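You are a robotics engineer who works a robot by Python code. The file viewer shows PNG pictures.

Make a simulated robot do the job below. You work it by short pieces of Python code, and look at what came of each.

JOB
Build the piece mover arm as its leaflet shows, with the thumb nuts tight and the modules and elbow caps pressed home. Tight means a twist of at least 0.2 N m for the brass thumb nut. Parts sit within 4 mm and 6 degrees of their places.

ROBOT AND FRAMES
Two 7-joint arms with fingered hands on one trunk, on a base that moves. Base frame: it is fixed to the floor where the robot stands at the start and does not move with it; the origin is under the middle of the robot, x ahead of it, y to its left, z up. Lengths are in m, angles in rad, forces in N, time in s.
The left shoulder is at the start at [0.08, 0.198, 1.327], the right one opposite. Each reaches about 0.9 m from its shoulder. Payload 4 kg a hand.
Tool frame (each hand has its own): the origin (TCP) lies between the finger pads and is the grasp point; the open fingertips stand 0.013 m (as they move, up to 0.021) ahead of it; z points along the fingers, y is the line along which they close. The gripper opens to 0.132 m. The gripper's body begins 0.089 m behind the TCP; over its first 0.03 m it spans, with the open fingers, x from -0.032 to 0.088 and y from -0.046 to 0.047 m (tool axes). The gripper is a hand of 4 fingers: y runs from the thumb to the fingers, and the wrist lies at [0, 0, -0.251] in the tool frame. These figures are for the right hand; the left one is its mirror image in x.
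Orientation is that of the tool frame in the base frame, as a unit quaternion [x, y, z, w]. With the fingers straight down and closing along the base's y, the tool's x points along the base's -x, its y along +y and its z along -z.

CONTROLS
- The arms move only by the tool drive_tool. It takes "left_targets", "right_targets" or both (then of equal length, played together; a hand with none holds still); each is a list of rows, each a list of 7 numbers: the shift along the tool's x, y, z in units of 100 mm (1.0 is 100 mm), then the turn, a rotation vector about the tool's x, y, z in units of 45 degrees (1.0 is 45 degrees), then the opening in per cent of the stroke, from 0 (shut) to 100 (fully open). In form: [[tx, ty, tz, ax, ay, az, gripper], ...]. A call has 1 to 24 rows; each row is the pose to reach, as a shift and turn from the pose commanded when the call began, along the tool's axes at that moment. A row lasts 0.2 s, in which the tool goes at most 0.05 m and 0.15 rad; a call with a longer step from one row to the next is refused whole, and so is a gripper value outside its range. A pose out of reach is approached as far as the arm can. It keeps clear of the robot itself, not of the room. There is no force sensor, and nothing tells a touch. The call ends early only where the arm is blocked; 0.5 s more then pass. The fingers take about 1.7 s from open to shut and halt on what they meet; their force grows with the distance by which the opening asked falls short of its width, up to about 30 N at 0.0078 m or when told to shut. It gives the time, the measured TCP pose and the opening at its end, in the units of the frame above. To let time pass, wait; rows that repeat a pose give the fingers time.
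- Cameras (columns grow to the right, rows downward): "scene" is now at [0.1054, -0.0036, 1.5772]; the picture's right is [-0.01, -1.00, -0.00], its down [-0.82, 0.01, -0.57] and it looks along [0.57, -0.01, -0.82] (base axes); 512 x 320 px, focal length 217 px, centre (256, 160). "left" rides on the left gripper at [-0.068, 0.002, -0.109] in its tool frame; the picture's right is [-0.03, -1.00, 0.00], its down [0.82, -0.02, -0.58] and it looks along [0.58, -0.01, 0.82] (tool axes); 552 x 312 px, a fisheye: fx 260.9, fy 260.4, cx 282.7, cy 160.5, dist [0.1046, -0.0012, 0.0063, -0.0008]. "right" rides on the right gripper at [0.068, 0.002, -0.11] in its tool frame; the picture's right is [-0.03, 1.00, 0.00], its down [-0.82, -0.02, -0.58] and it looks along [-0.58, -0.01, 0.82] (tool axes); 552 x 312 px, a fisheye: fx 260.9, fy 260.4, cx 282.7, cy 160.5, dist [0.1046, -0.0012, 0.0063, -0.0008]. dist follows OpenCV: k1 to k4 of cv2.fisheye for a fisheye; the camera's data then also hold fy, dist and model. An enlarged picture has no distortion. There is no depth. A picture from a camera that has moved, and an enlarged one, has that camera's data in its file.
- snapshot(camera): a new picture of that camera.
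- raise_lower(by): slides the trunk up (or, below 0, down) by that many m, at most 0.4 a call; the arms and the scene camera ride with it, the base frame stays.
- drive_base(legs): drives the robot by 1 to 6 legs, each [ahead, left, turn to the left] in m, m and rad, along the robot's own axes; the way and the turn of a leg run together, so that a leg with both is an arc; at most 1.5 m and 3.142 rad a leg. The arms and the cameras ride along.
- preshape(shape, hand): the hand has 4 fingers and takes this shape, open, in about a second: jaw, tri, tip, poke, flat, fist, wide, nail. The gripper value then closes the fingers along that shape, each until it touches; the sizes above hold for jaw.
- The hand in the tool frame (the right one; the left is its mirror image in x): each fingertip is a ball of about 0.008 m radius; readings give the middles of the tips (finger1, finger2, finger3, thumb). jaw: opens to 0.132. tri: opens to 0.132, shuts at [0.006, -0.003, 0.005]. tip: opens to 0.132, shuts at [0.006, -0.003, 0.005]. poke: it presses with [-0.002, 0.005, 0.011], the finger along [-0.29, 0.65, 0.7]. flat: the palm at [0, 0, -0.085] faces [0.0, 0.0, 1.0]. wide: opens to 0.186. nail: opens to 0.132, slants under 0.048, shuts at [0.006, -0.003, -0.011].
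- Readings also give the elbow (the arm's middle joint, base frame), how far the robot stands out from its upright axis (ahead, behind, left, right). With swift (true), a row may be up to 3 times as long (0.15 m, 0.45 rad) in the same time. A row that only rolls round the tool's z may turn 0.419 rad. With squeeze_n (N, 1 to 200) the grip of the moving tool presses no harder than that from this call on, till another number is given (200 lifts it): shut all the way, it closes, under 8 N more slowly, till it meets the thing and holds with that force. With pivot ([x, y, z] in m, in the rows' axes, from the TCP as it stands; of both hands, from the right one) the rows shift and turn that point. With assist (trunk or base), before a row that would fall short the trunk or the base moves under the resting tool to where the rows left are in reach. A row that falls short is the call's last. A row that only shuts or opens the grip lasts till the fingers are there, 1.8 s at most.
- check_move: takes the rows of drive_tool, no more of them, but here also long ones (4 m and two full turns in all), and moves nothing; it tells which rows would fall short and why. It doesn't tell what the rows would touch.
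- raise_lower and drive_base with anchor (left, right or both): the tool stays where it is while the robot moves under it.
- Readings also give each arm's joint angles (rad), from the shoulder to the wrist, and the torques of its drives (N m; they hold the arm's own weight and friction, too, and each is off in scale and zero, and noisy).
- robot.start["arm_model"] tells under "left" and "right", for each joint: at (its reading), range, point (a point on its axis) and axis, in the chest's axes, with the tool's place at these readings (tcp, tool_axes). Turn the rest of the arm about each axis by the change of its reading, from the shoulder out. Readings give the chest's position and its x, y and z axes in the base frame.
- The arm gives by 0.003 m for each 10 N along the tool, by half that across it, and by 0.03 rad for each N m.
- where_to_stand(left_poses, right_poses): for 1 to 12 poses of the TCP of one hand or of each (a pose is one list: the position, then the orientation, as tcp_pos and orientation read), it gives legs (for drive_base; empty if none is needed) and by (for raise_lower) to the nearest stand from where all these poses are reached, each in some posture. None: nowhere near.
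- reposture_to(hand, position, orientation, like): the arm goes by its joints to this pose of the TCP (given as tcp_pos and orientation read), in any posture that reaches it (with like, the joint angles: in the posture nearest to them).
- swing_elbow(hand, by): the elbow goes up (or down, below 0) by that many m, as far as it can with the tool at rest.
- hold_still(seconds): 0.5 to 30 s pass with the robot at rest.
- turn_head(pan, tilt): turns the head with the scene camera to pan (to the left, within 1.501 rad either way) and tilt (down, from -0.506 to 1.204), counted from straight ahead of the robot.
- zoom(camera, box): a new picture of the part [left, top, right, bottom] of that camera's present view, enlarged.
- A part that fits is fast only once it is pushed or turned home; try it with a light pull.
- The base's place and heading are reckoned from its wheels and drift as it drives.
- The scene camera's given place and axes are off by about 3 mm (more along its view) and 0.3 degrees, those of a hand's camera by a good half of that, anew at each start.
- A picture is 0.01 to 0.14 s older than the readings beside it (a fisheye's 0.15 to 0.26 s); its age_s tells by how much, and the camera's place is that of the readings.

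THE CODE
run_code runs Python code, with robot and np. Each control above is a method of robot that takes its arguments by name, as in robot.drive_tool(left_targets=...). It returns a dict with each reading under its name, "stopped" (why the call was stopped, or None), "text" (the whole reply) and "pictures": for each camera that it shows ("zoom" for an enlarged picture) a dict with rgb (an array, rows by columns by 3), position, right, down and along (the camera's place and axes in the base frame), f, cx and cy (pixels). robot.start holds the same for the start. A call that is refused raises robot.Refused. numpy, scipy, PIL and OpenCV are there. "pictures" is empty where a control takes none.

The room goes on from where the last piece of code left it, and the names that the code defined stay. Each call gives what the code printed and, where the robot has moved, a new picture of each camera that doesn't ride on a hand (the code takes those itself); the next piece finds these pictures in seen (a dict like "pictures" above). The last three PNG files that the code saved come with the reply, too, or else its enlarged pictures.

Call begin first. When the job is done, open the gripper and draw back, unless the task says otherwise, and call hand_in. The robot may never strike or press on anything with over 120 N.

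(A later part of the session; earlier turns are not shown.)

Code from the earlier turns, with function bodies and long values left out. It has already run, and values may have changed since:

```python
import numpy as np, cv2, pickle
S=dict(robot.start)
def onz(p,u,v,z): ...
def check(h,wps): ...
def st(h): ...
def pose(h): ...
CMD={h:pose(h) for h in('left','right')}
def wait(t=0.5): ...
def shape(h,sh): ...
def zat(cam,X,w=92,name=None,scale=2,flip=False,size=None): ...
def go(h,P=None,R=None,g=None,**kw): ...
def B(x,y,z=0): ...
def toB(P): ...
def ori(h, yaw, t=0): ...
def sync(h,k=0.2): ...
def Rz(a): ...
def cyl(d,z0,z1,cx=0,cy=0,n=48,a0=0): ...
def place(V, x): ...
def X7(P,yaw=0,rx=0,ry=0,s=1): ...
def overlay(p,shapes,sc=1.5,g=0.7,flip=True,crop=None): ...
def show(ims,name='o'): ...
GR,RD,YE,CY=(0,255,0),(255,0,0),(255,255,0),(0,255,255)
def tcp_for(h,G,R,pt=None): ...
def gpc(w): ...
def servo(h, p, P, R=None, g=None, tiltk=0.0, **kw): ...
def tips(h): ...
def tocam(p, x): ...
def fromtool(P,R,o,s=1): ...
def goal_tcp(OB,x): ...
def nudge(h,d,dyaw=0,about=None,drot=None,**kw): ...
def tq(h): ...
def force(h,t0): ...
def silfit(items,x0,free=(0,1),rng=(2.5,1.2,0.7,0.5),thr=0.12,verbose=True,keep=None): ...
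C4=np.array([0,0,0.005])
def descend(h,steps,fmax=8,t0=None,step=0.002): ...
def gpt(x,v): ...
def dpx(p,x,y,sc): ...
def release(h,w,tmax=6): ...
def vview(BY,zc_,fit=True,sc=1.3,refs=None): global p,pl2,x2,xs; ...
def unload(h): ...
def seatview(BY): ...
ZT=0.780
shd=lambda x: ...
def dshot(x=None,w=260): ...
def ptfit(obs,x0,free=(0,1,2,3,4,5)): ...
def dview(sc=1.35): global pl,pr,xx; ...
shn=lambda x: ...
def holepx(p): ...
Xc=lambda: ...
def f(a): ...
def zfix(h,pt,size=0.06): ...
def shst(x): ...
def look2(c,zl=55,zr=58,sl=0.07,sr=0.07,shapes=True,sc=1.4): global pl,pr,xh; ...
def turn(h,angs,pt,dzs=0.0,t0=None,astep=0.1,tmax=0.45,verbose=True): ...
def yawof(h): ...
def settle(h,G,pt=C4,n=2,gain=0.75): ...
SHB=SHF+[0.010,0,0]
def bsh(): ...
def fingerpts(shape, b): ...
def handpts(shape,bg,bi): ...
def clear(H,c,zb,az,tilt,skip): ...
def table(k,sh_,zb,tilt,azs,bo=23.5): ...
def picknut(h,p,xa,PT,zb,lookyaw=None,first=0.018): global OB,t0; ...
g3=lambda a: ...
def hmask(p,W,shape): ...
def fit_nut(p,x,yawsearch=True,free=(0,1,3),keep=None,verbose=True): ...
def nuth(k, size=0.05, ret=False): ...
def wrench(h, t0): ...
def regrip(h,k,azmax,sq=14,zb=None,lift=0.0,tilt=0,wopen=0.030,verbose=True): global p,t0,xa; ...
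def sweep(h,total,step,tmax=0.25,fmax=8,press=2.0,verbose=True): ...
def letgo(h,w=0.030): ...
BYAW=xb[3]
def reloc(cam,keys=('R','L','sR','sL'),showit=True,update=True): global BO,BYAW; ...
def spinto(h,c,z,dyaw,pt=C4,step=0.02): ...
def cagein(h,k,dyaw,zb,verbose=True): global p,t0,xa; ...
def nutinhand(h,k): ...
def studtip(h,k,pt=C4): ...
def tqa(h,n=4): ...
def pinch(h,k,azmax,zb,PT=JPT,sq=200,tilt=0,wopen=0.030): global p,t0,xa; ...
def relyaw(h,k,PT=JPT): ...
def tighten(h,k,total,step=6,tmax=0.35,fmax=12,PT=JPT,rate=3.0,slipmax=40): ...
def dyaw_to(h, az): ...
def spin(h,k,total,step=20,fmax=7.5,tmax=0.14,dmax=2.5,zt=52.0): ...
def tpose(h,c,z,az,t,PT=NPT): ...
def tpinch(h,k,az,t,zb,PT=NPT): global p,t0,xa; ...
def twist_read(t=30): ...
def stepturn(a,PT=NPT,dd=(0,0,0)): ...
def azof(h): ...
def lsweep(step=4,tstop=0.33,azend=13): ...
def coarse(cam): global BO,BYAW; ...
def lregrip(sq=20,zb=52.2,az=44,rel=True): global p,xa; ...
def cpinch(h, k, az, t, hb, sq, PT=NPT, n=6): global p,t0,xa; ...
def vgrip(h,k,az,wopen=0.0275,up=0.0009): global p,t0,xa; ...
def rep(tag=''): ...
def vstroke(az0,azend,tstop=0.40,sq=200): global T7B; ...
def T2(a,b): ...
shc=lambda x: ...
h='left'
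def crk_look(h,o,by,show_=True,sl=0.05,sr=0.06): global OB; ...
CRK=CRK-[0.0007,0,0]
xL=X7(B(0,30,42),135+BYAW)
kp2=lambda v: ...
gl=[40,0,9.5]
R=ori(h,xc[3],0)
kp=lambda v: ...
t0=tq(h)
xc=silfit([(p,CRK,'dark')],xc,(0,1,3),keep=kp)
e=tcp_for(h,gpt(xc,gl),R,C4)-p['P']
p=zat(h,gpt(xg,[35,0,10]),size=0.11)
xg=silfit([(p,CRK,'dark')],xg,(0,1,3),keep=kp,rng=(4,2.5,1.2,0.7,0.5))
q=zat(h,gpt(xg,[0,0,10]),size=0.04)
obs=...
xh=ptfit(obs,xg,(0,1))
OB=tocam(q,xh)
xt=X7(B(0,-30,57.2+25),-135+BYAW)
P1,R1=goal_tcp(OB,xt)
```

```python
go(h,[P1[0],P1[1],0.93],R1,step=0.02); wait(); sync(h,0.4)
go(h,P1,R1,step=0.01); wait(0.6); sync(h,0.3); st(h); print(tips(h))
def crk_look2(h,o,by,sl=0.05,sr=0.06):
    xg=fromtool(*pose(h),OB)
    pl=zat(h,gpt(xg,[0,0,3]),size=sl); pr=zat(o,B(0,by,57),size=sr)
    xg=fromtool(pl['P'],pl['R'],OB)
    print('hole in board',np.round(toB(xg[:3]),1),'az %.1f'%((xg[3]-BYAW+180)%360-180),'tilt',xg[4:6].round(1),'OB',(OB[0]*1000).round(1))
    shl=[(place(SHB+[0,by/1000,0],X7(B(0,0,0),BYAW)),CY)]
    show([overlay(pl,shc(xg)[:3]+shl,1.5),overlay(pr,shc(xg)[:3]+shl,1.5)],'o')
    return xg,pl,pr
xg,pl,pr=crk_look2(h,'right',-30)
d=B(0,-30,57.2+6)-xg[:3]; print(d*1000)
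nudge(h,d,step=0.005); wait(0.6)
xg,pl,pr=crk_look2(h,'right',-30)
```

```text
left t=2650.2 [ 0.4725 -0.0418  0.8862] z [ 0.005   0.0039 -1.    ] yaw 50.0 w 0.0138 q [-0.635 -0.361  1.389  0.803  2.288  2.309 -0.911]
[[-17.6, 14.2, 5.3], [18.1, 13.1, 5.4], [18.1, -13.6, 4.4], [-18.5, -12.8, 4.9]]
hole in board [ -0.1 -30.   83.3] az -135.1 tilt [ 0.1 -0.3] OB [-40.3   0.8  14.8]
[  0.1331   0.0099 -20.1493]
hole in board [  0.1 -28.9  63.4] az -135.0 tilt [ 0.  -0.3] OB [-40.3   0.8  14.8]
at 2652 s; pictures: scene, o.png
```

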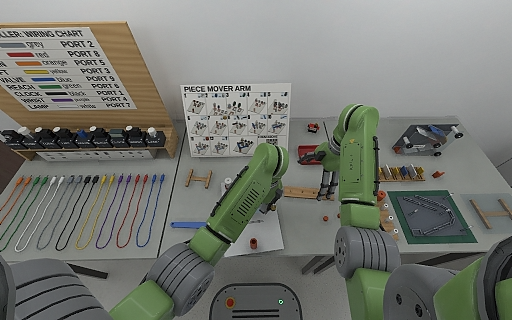

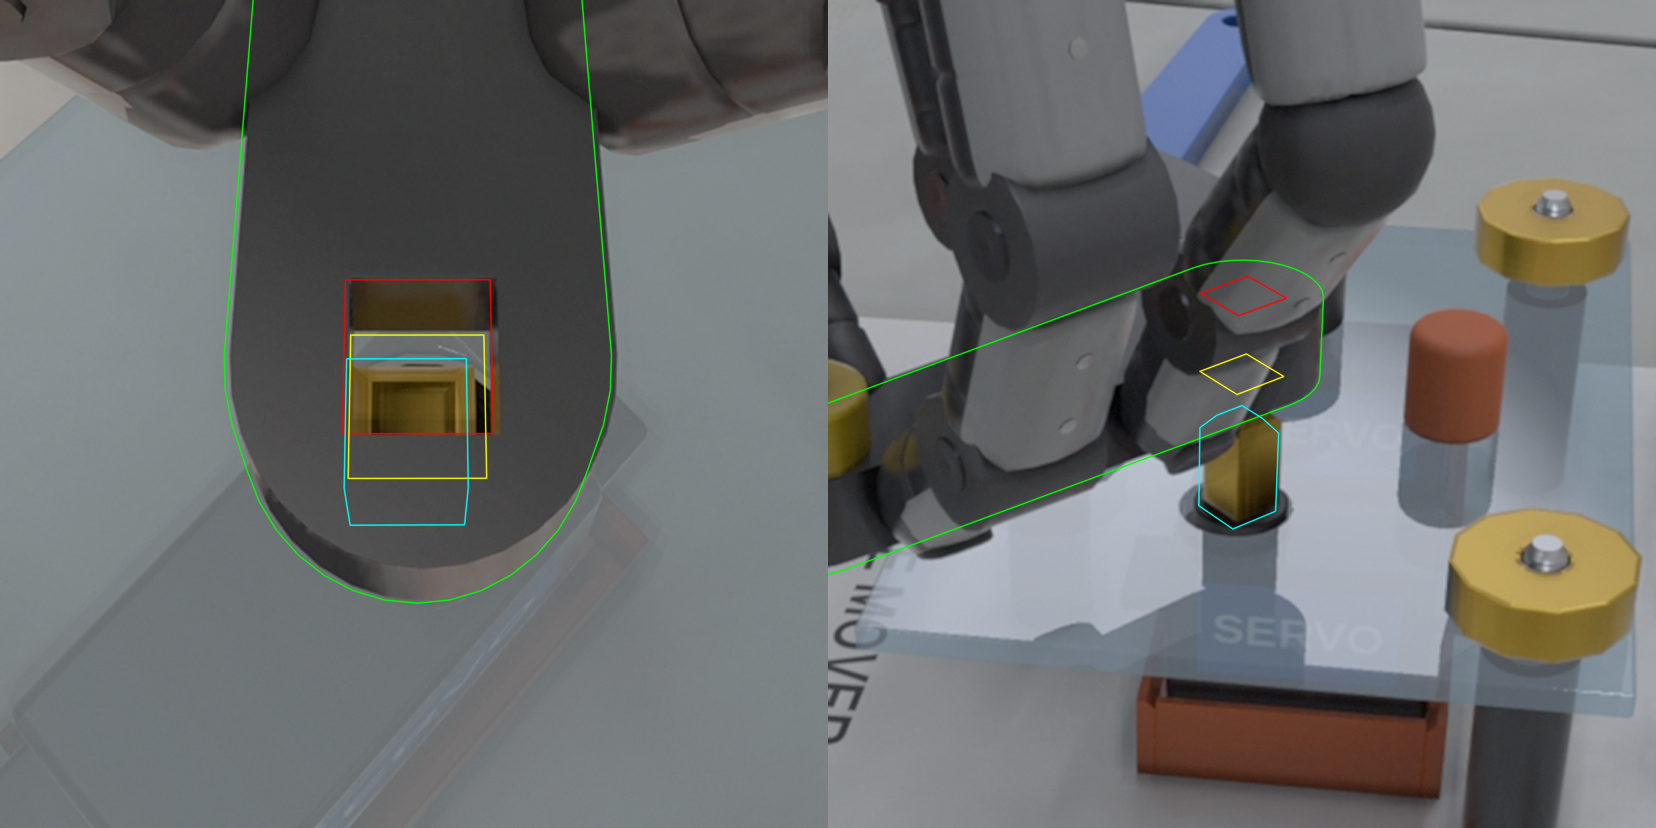

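```python
wait(); t0=tq(h)
nudge(h,Rz(BYAW).apply([0.00026,-0.00044,-0.005]),step=0.002); wait(0.6); print(force(h,t0))
xg,pl,pr=crk_look2(h,'right',-30)
```

```text
[ 0.2065 -0.3299  0.2624]
hole in board [ -0.2 -30.3  57. ] az -135.1 tilt [ 0.  -0.2] OB [-40.3   0.8  14.8]
at 2654 s; pictures: scene, o.png
```

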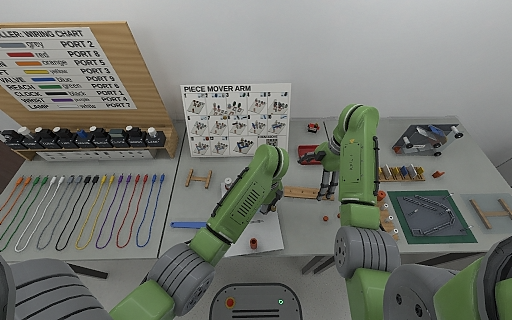

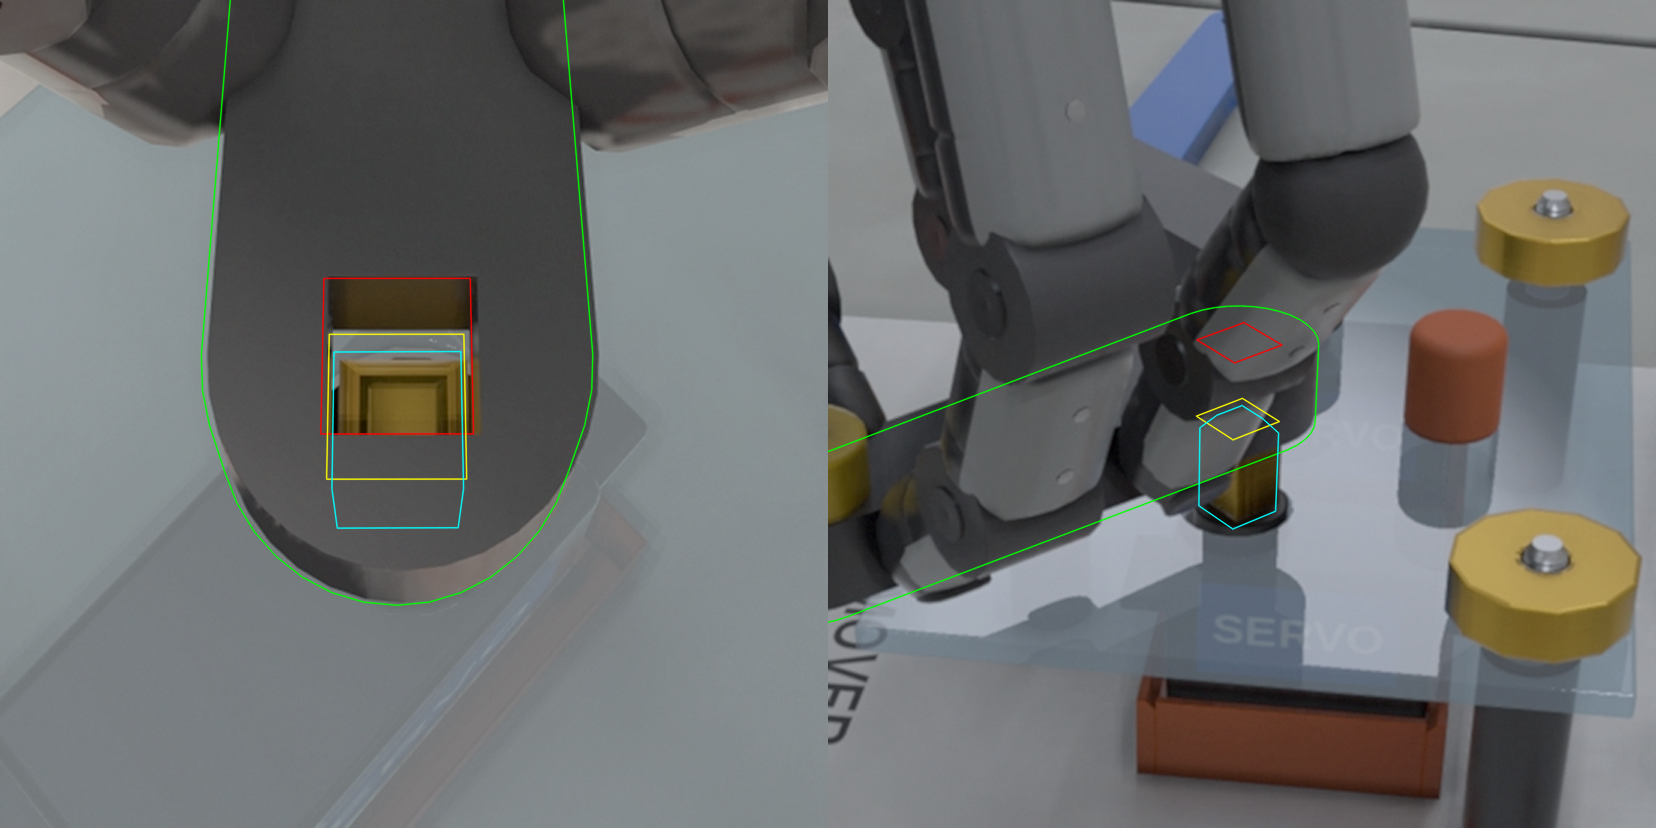

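```python
nudge(h,Rz(BYAW).apply([0.0005,0.0005,0]),step=0.002); wait(0.5)
descend(h,[-0.002,-0.002,-0.002],fmax=3,t0=t0)
xg,pl,pr=crk_look2(h,'right',-30)
```

```text
z 69.2 lag [-1.5  0.8 -1. ] F [ 0.1 -0.5 -0.2]
z 67.7 lag [-1.3  1.7 -0.5] F [ 0.4 -0.3 -0.2]
z 65.9 lag [-1.3  0.5 -0.3] F [ 0.2 -0.5 -0.2]
hole in board [  0.2 -29.4  51.4] az -135.0 tilt [-0.  -0.3] OB [-40.3   0.8  14.8]
at 2659 s; pictures: scene, o.png
```

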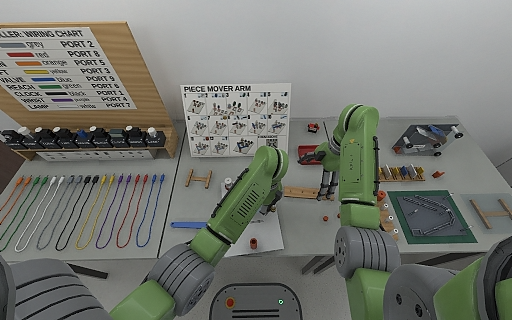

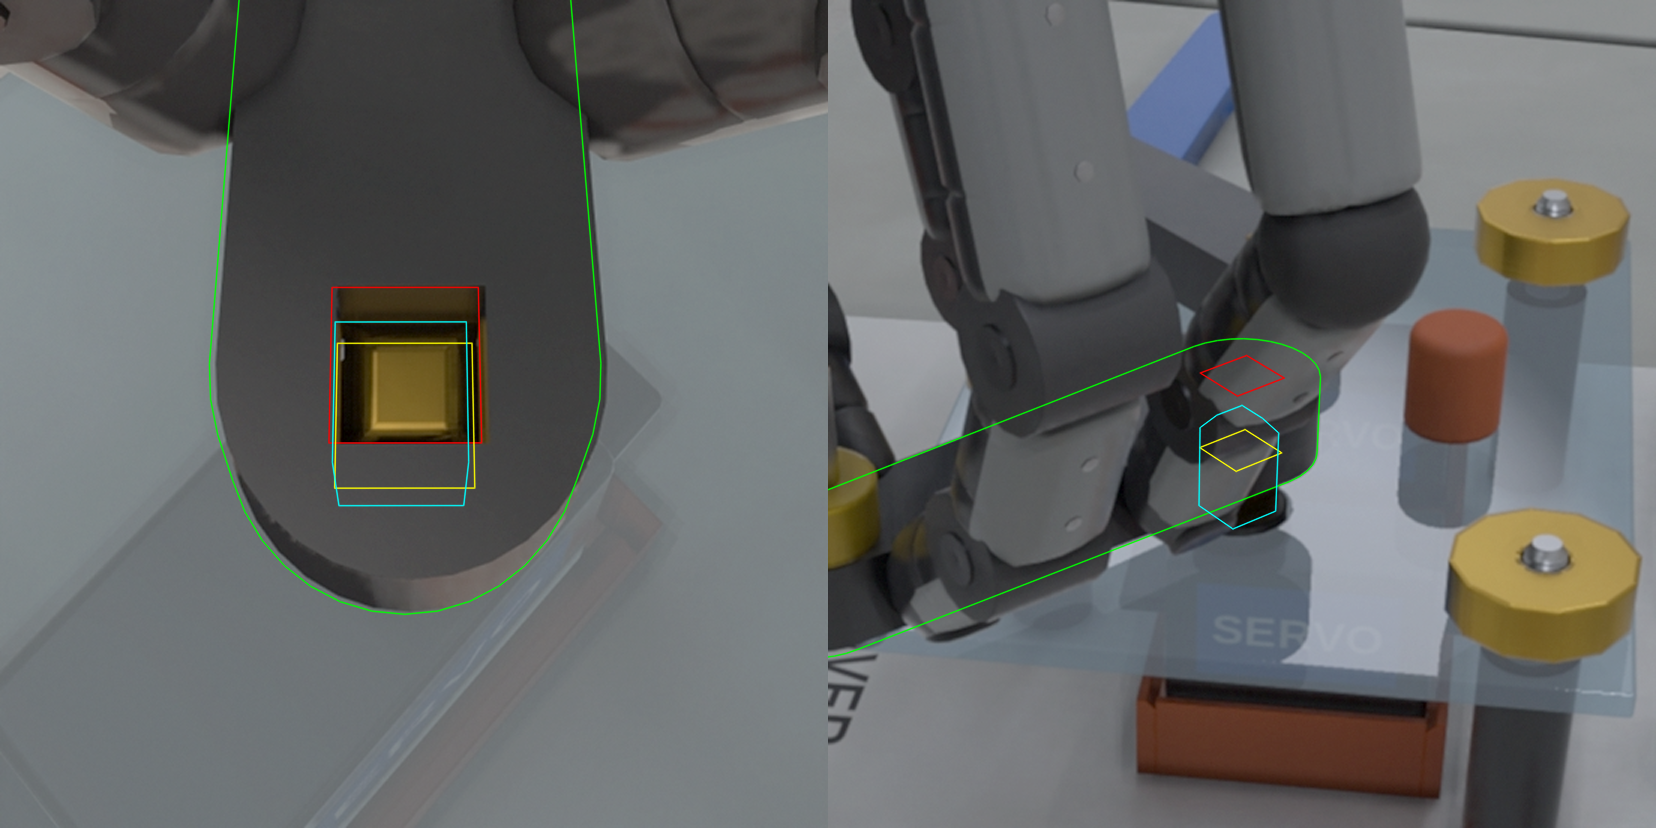

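```python
descend(h,[-0.003,-0.003,-0.0015,-0.001,-0.0007,-0.0007],fmax=1.3,t0=t0)
xg,pl,pr=crk_look2(h,'right',-30,sr=0.09); print(tips(h))
```

```text
z 63.9 lag [-1.7  1.   0.7] F [ 0.5 -0.5 -0.7]
z 60.3 lag [-1.  -0.   0.1] F [-0.  -0.7 -0.3]
z 58.5 lag [-1.6 -0.1 -0.2] F [ 0.5 -0.1 -0.6]
z 58.3 lag [0.  0.6 0.6] F [ 0.1 -0.4 -0. ]
z 56.1 lag [-1.  -0.  -0.9] F [ 0.2 -0.9 -1.1]
z 56.0 lag [ 0.   0.5 -0.3] F [ 1.1 -0.3 -1.7]
hole in board [  0.6 -29.9  41.6] az -135.0 tilt [ 0.2 -0.2] OB [-40.3   0.8  14.8]
[[-17.6, 14.2, 5.3], [18.1, 13.1, 5.4], [18.1, -13.6, 4.4], [-17.5, -12.9, 5.0]]
at 2665 s; pictures: scene, o.png
```

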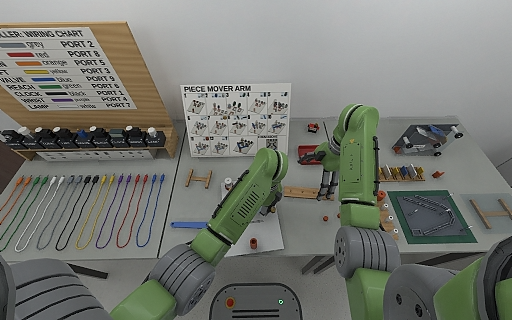

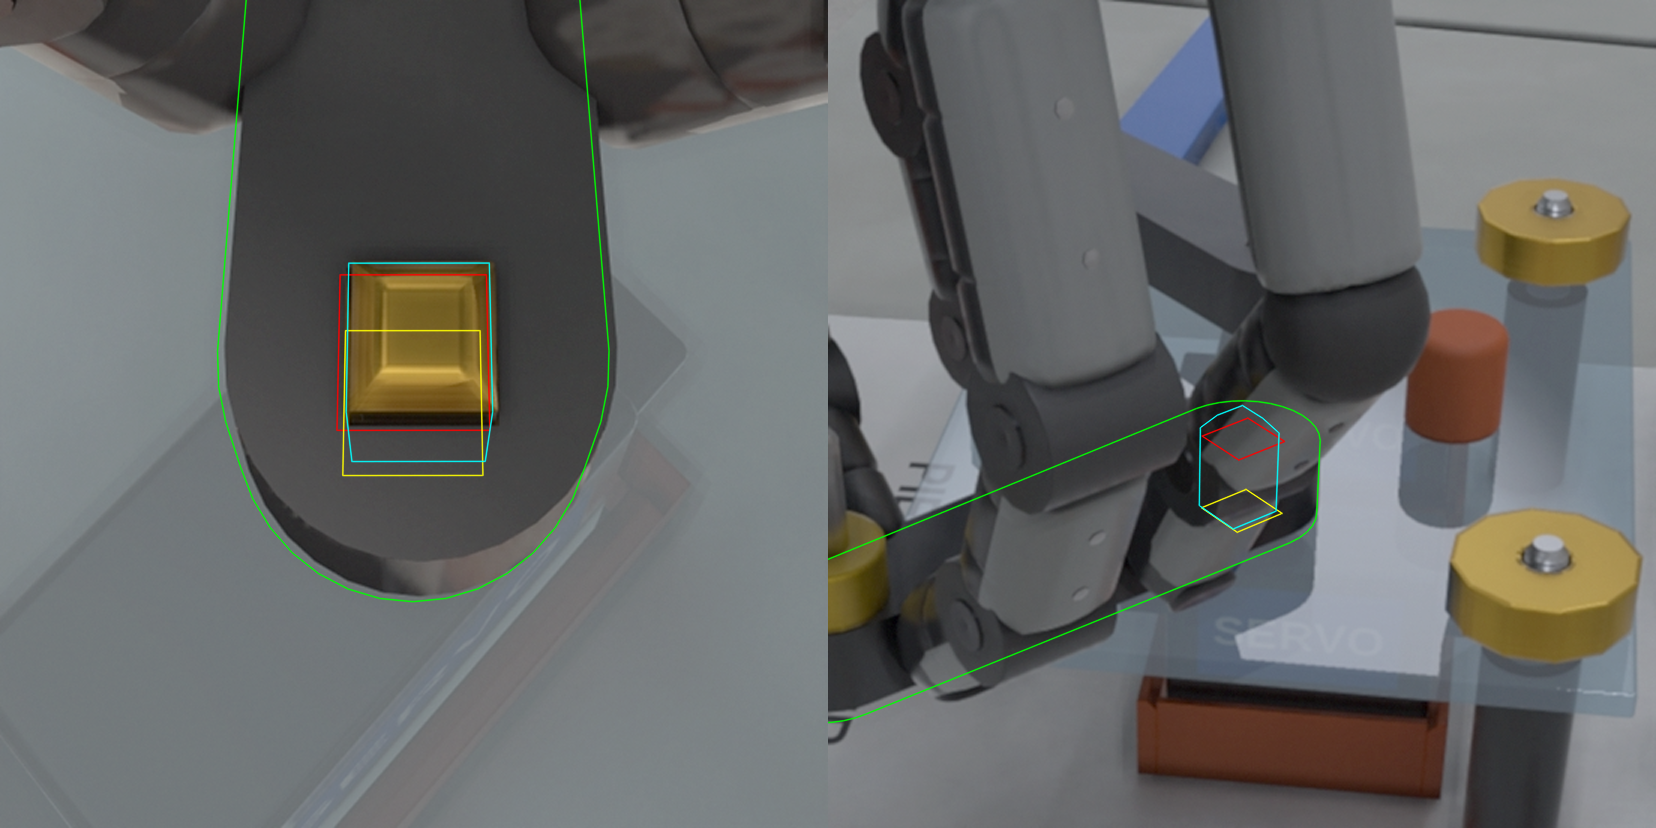

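```python
go(h,g=gpc(0.032)); nudge(h,[0,0,0.001]); release(h,0.031)
nudge(h,[0,0,0.012],step=0.004); nudge(h,[0,0,0.045],step=0.01); wait(0.6)
xR=X7(B(0,-30,42.5),-135+BYAW)
pl=zat(h,gpt(xR,[35,0,10]),size=0.12); pr=zat('right',gpt(xR,[25,0,10]),size=0.14)
show([overlay(pl,shc(xR),1.5),overlay(pr,shc(xR)+shc(xL),1.5)],'o')
```

```text
released after 0 [[-18.5, 25.0, 4.8], [17.9, 22.7, 5.1], [18.2, -24.2, 5.2], [-17.8, -23.6, 5.1]]
at 2671 s; pictures: scene, o.png
```

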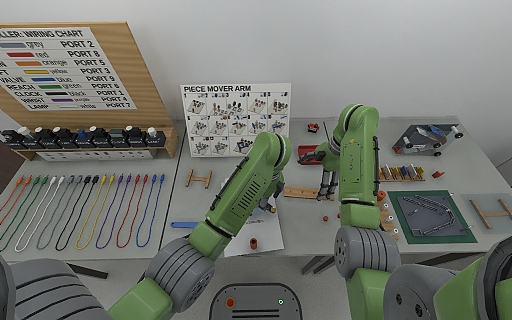

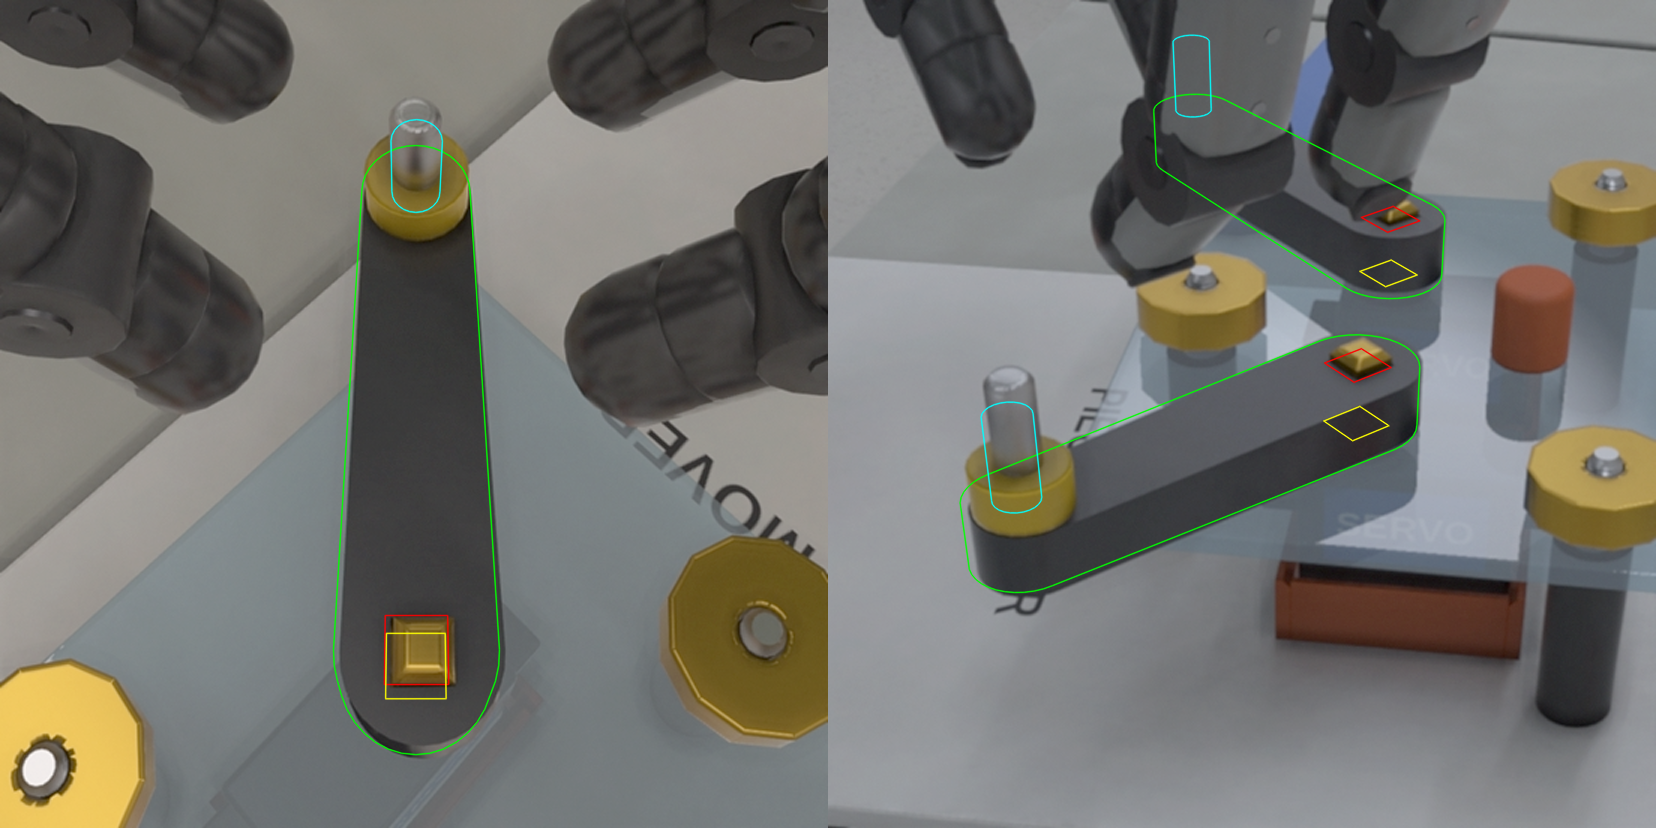

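```python
go(h,[CMD[h][0][0],CMD[h][0][1],0.94],step=0.02)
go(h,[0.44,0.10,0.94],ori(h,-110,0),step=0.03)
go(h,[0.425,0.229,0.90],ori(h,-92.7,0),step=0.03); wait(); sync(h,0.4)
shape(h,'nail'); go(h,g=gpc(0.034)); wait(2.0); print(tips(h)); st(h)
go(h,[0.425,0.229,0.85],step=0.02); wait(0.6)
p=zat(h,[0.425,0.235,ZT+0.005],size=0.2)
show(overlay(p,[],2),'o')
```

```text
[[-17.7, 24.3, -12.0], [17.3, 24.6, -11.6], [18.1, -25.6, -10.6], [-18.8, -25.2, -11.1]]
left t=2680.9 [0.4243 0.2308 0.8996] z [ 0.0028 -0.0003 -1.    ] yaw 87.1 w 0.034 q [ 0.11  -0.899  1.461  1.415  2.075  2.606 -1.229]
at 2683 s; pictures: scene, o.png
```

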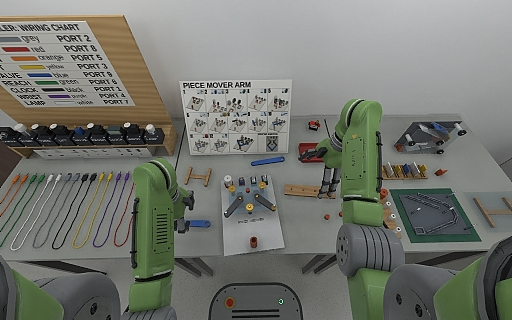

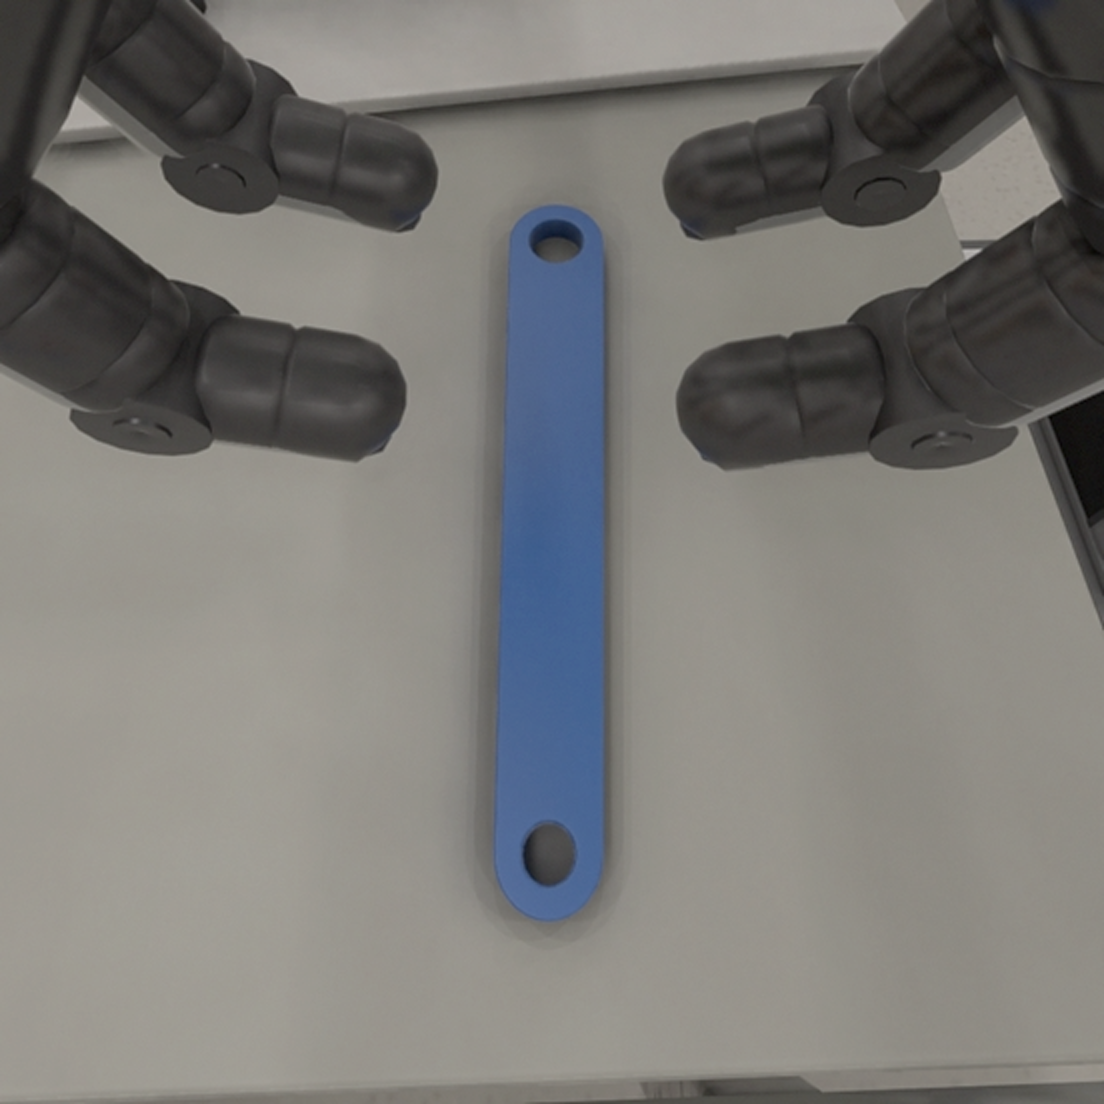

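```python
def W2(p,x,y,sc,z):
    _,u,v=dpx(p,x,y,sc); return onz(p,u,v,z)*1000
for nm,(x,y) in dict(sl=(523,853),sr=(577,853),st=(550,820),sb=(549,886),sL=(495,853),sR=(603,853),sE=(549,920),bl=(529,241),br=(584,241),bt=(556,219),bb=(556,264),bL=(510,241),bR=(603,241),bE=(556,205)).items():
    print(nm,W2(p,x,y,2,ZT+0.007).round(1))
print('hole bottom far edge',W2(p,556,237,2,ZT).round(1))
q1=zat(h,[0.422,0.166,ZT+0.005],size=0.04); q2=zat(h,[0.428,0.292,ZT+0.005],size=0.04)
show([overlay(q1,[],1.5),overlay(q2,[],1.5)],'o')
```

```text
sl [431.2 292.4 787. ]
sr [422.3 292.7 787. ]
st [426.6 287.9 787. ]
sb [427.1 297.  787. ]
sL [435.8 292.3 787. ]
sR [418.1 292.8 787. ]
sE [427.2 301.4 787. ]
bl [428.3 166.9 787. ]
br [414.8 167.2 787. ]
bt [421.5 160.2 787. ]
bb [421.9 174.  787. ]
bL [433.  166.8 787. ]
bR [410.1 167.4 787. ]
bE [421.3 155.7 787. ]
hole bottom far edge [421.4 160.6 780. ]
at 2683 s; pictures: o.png
```

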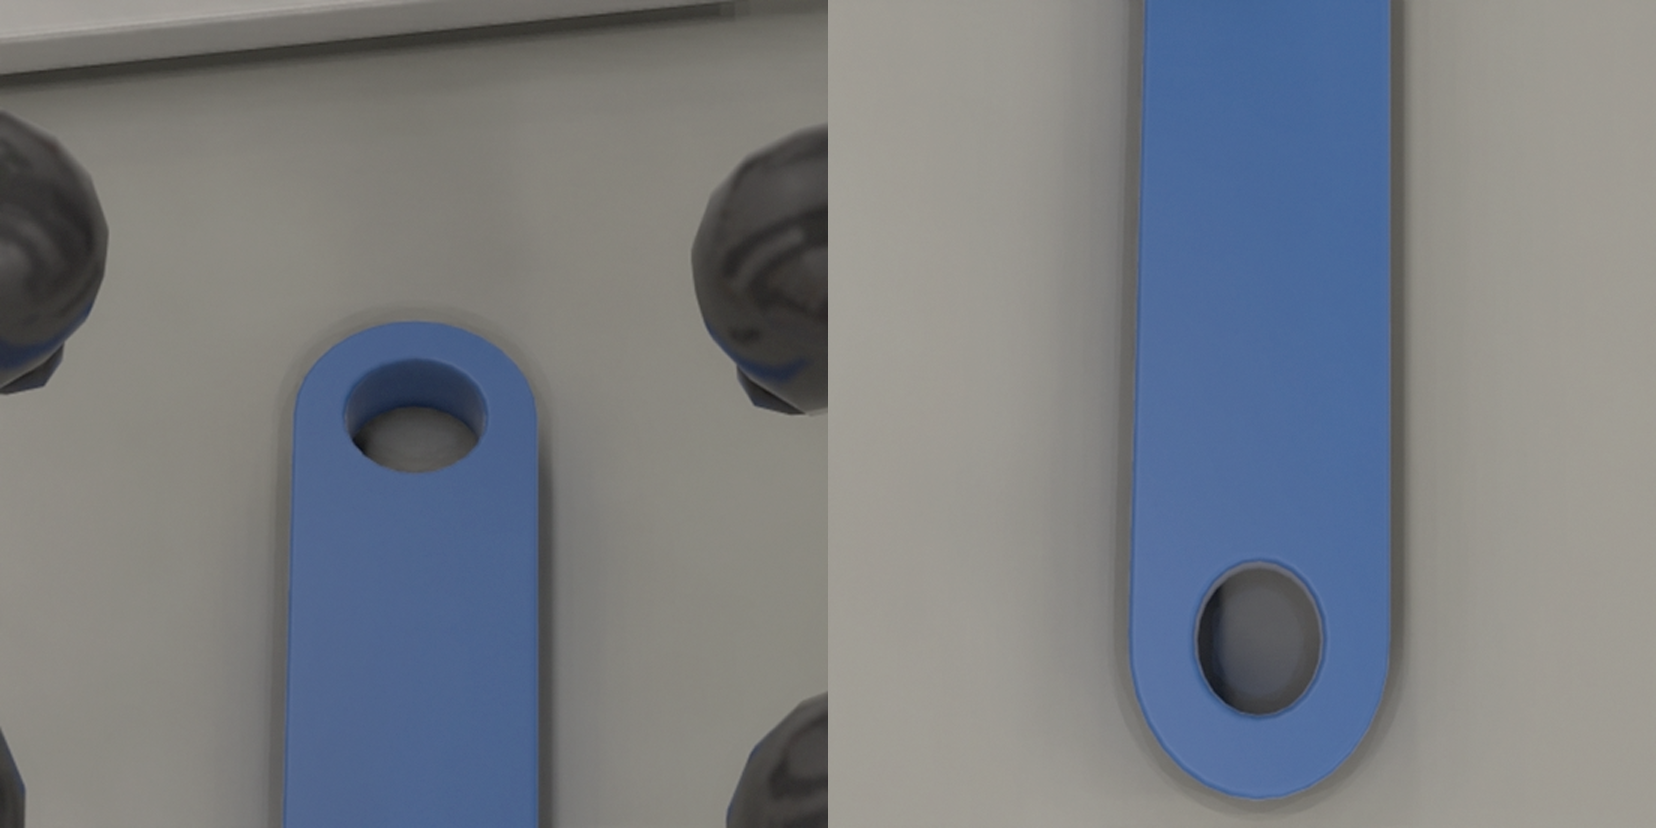

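```python
LL=125.0
LNK=np.vstack([cyl(17.8,0,7),cyl(23,0,7,cx=LL)]); LH1=cyl(8.8,7,7); LH1B=cyl(8.8,0,0); LH2=cyl(13.4,7,7,cx=LL); LH2B=cyl(13.4,0,0,cx=LL)
shk=lambda x:[(place(LNK,x),GR),(place(LH1,x),RD),(place(LH1B,x),YE),(place(LH2,x),RD),(place(LH2B,x),YE)]
xk=X7([0.4268,0.2925,ZT],-92.4); xk=silfit([(p,LNK,'blue')],xk,(0,1,3)); y=silfit([(p,LNK,'blue')],xk,(0,1,3,6))
Rr=ori('right',80,10)
print(check('right',[([0.42,-0.17,0.93],Rr),([0.37,-0.09,0.91],Rr)]))
go('right',[0.42,-0.17,0.93],Rr,step=0.03); go('right',[0.37,-0.09,0.91],Rr,step=0.02); wait(0.6); st('right')
pa=zat('right',B(-150,0,40),size=0.09); pb=zat('right',B(-49.5,79.5,55),size=0.06)
a=robot.zoom(camera='scene',box=[210,215,296,269])
POST=cyl(24,0,55)
xpo=X7(B(-150,0,0))
show([overlay(pa,[(place(POST,xpo),GR)],1.5),overlay(pb,shc(xL),1.5)],'o')
```

```text
fit [426.8 292.7 780. ] ang [-92.5   0.    0. ] s 1.000 d [0.  0.2 0. ] n 200/410 med 0.10
fit [427.  292.5 780. ] ang [-92.5   0.    0. ] s 1.031 d [ 0.2 -0.3  0. ] n 379/420 med 0.03
every row is in reach
right fingertips at the last pose, as now bent (base frame): [[0.492, -0.114, 0.9], [0.491, -0.078, 0.907], [0.639, -0.075, 0.907], [0.64, -0.11, 0.9]]
right t=2686.6 [ 0.3698 -0.0896  0.9094] z [ 0.03    0.1706 -0.9849] yaw 80.2 w 0.1321 q [-0.272 -0.927  1.204  1.808  2.189  2.674 -0.602]
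at 2687 s; pictures: scene, o.png
```

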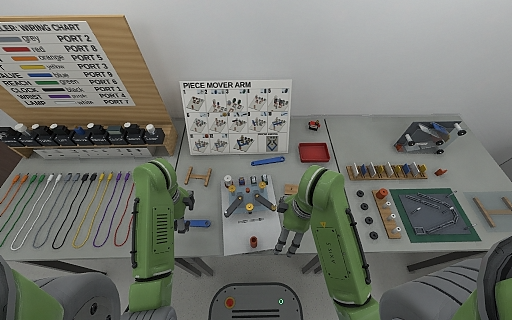

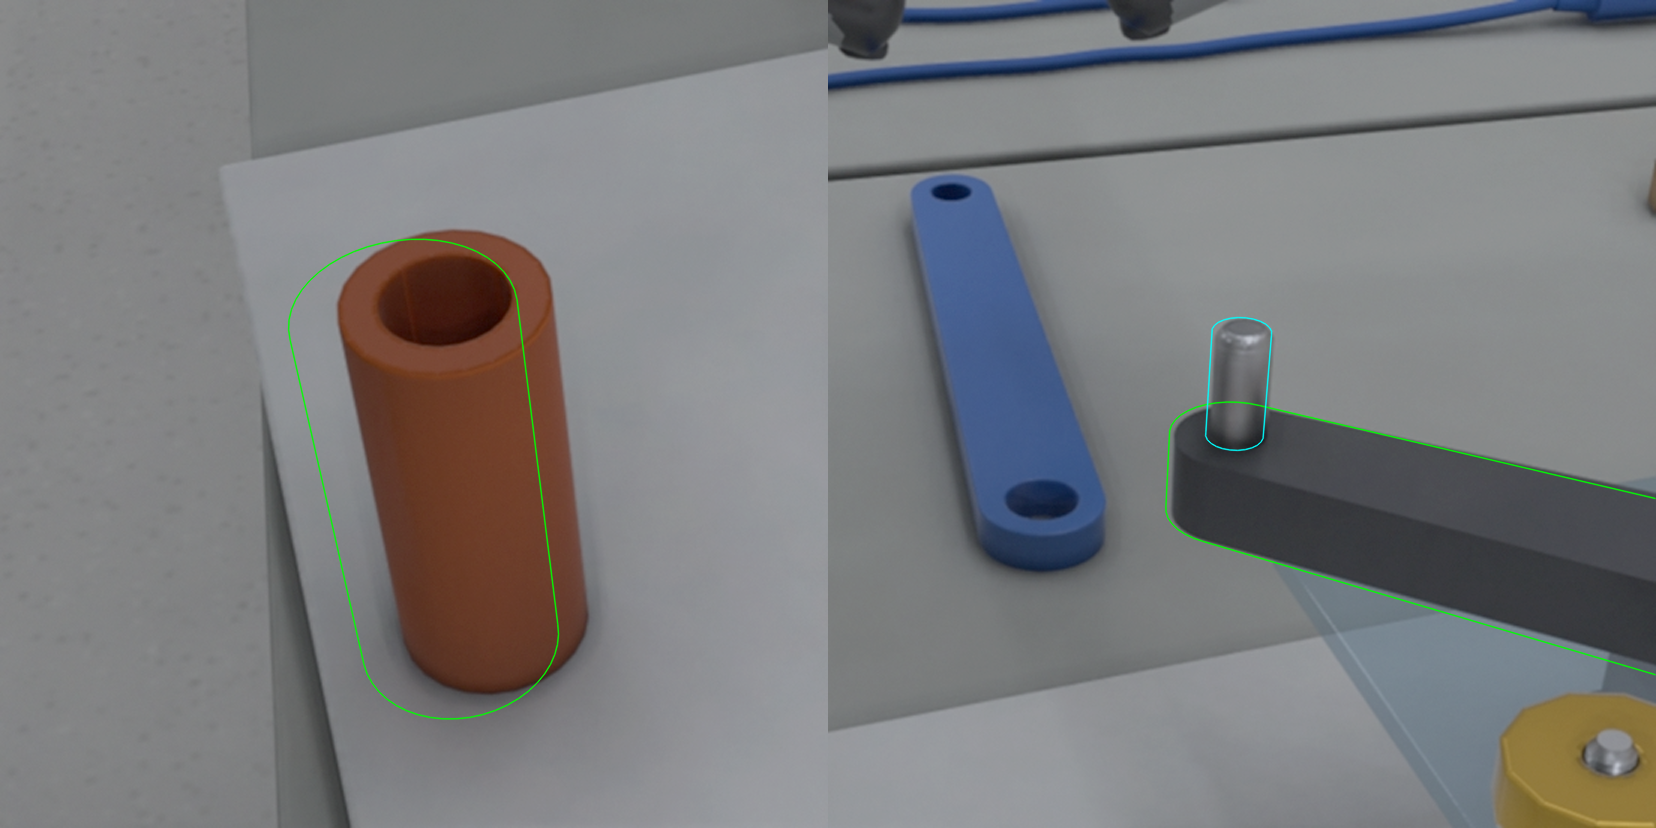

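```python
LNK=np.vstack([cyl(18.3,0,7),cyl(23.5,0,7,cx=LL)])
xk=silfit([(p,LNK,'blue')],xk,(0,1,3))
for H_ in (52,53,54,55,56):
    POST=cyl(22.5,0,H_); y=silfit([(pa,POST,'orange')],X7(B(-146,0,0)),(0,1,6)); print(H_,np.round(toB(y[:3]),1),y[6]*22.5)
POST=cyl(22.5,0,54); xpo=silfit([(pa,POST,'orange')],X7(B(-146,0,0)),(0,1))
PH=cyl(13.8,54,54)
show([overlay(pa,[(place(POST,xpo),GR),(place(PH,xpo),CY)],1.5),overlay(p,shk(xk),1.5)],'o')
```

```text
fit [427.  292.5 780. ] ang [-92.5   0.    0. ] s 1.000 d [ 0.2 -0.2  0. ] n 412/412 med 0.04
fit [349.5   4.4 788. ] ang [0. 0. 0.] s 1.003 d [0.5 1.8 0. ] n 131/171 med 0.01
52 [-145.3    1.7    0. ] 22.561573571982436
fit [349.5   5.7 788. ] ang [0. 0. 0.] s 1.011 d [0.5 3.1 0. ] n 141/175 med 0.02
53 [-145.2    3.     0. ] 22.75487744336897
fit [349.5   4.6 788. ] ang [0. 0. 0.] s 1.006 d [0.5 1.9 0. ] n 175/175 med 0.04
54 [-145.3    1.8    0. ] 22.640205234875566
fit [349.5   3.6 788. ] ang [0. 0. 0.] s 0.997 d [0.5 1.  0. ] n 143/176 med 0.01
55 [-145.4    0.9    0. ] 22.439404746741882
fit [349.5   2.5 788. ] ang [0. 0. 0.] s 0.992 d [ 0.6 -0.2  0. ] n 140/176 med 0.01
56 [-145.5   -0.2    0. ] 22.316571181894787
fit [349.5   4.5 788. ] ang [0. 0. 0.] s 1.000 d [0.5 1.9 0. ] n 174/174 med 0.04
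at 2687 s; pictures: o.png
```

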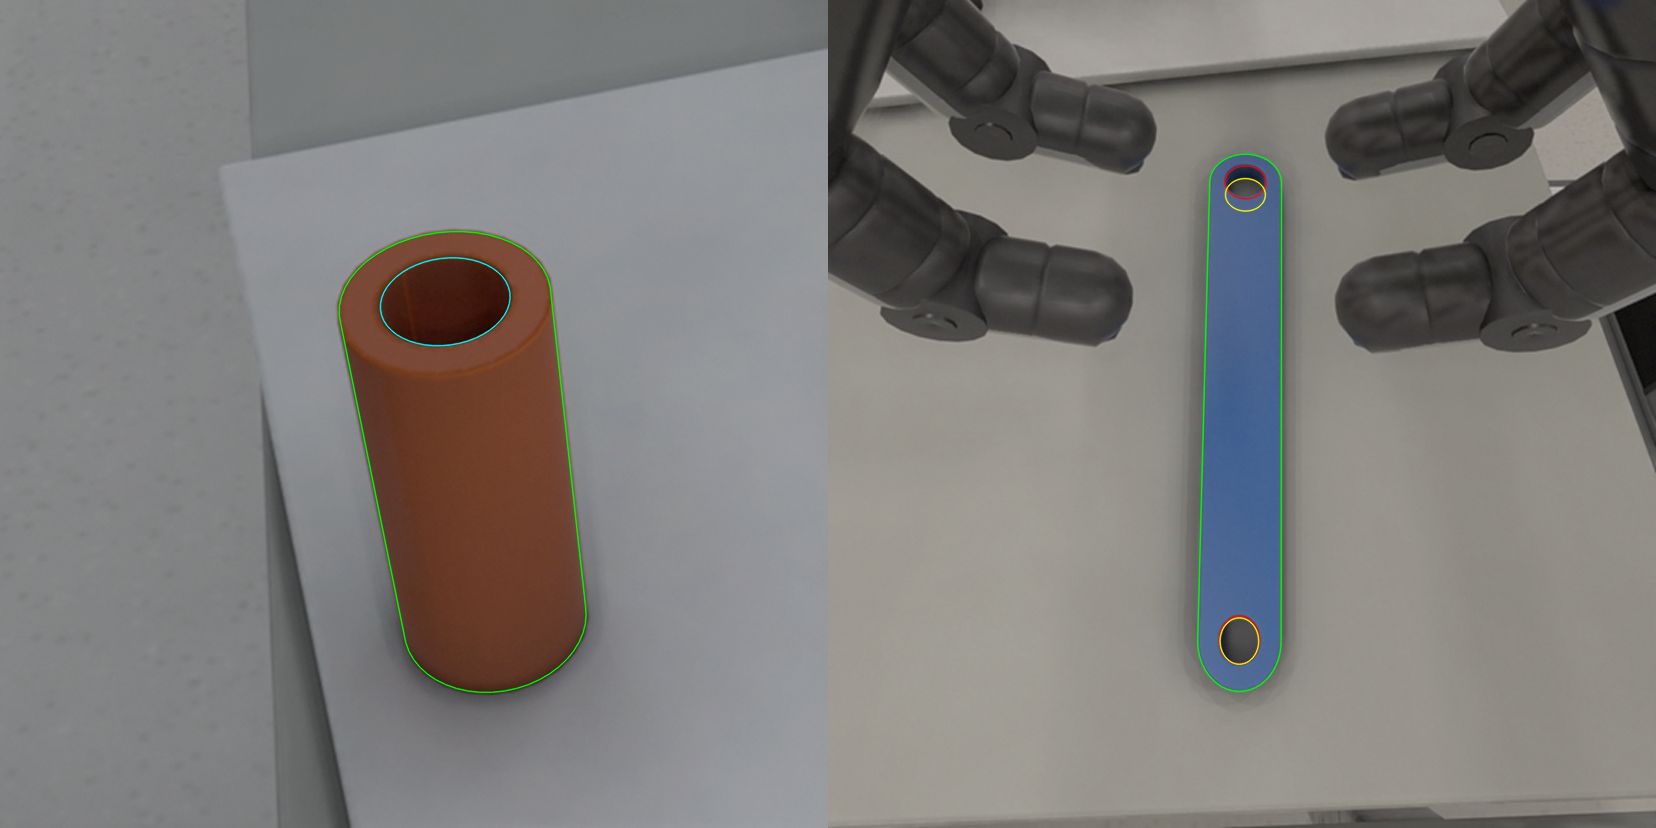

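```python
C4N=np.array([0,0,-0.011]); gl=[62,0,7.4]; R=ori(h,xk[3],0)
kpk=lambda v:v[0]<26 or v[0]>105
servo(h,p,tcp_for(h,gpt(xk,gl)+[0,0,0.014],R,C4N),R,step=0.01); wait(0.6)
p=zat(h,gpt(xk,[55,0,5]),size=0.19); xk=silfit([(p,LNK,'blue')],xk,(0,1,3),keep=kpk)
e=tcp_for(h,gpt(xk,gl),R,C4N)-p['P']; print('err',(e*1000).round(1))
nudge(h,[0.7*e[0],0.7*e[1],e[2]+0.004],step=0.004); wait(); t0=tq(h)
descend(h,[-0.002,-0.001,-0.001,-0.0007,-0.0007,-0.0007],fmax=1.5,t0=t0)
p=zat(h,gpt(xk,[55,0,5]),size=0.19); xk=silfit([(p,LNK,'blue')],xk,(0,1,3),keep=kpk)
e=tcp_for(h,gpt(xk,gl),R,C4N)-p['P']; print('err',(e*1000).round(1))
pr=zat('right',gpt(xk,[70,0,5]),size=0.1)
show([overlay(p,shk(xk),1.5),overlay(pr,[],1.5)],'o'); st(h); print(tips(h))
```

```text
fit [427.6 292.9 780. ] ang [-92.5   0.    0. ] s 1.000 d [0.6 0.4 0. ] n 166/182 med 0.05
err [  1.7  -0.2 -13.9]
z -10.6 lag [-1.4 -1.4 -0.7] F [0.1 0.3 0.1]
z -11.3 lag [-1.7 -1.4 -0.4] F [-0.6  0.2 -1.4]
z -11.3 lag [-1.7 -1.4  0.6] F [-0.6  0.1 -2.5]
fit [427.7 292.7 780. ] ang [-92.5   0.    0. ] s 1.000 d [ 0.1 -0.3  0. ] n 178/189 med 0.03
err [ 1.2  0.4 -0.5]
left t=2693.0 [0.4232 0.2297 0.7767] z [ 0.0012 -0.0016 -1.    ] yaw 87.5 w 0.0336 q [ 0.108 -0.675  0.969  1.459  2.381  2.18  -0.915]
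[[-17.7, 24.3, -12.0], [17.3, 24.6, -11.6], [18.1, -25.6, -10.6], [-18.8, -25.2, -11.1]]
at 2693 s; pictures: scene, o.png
```

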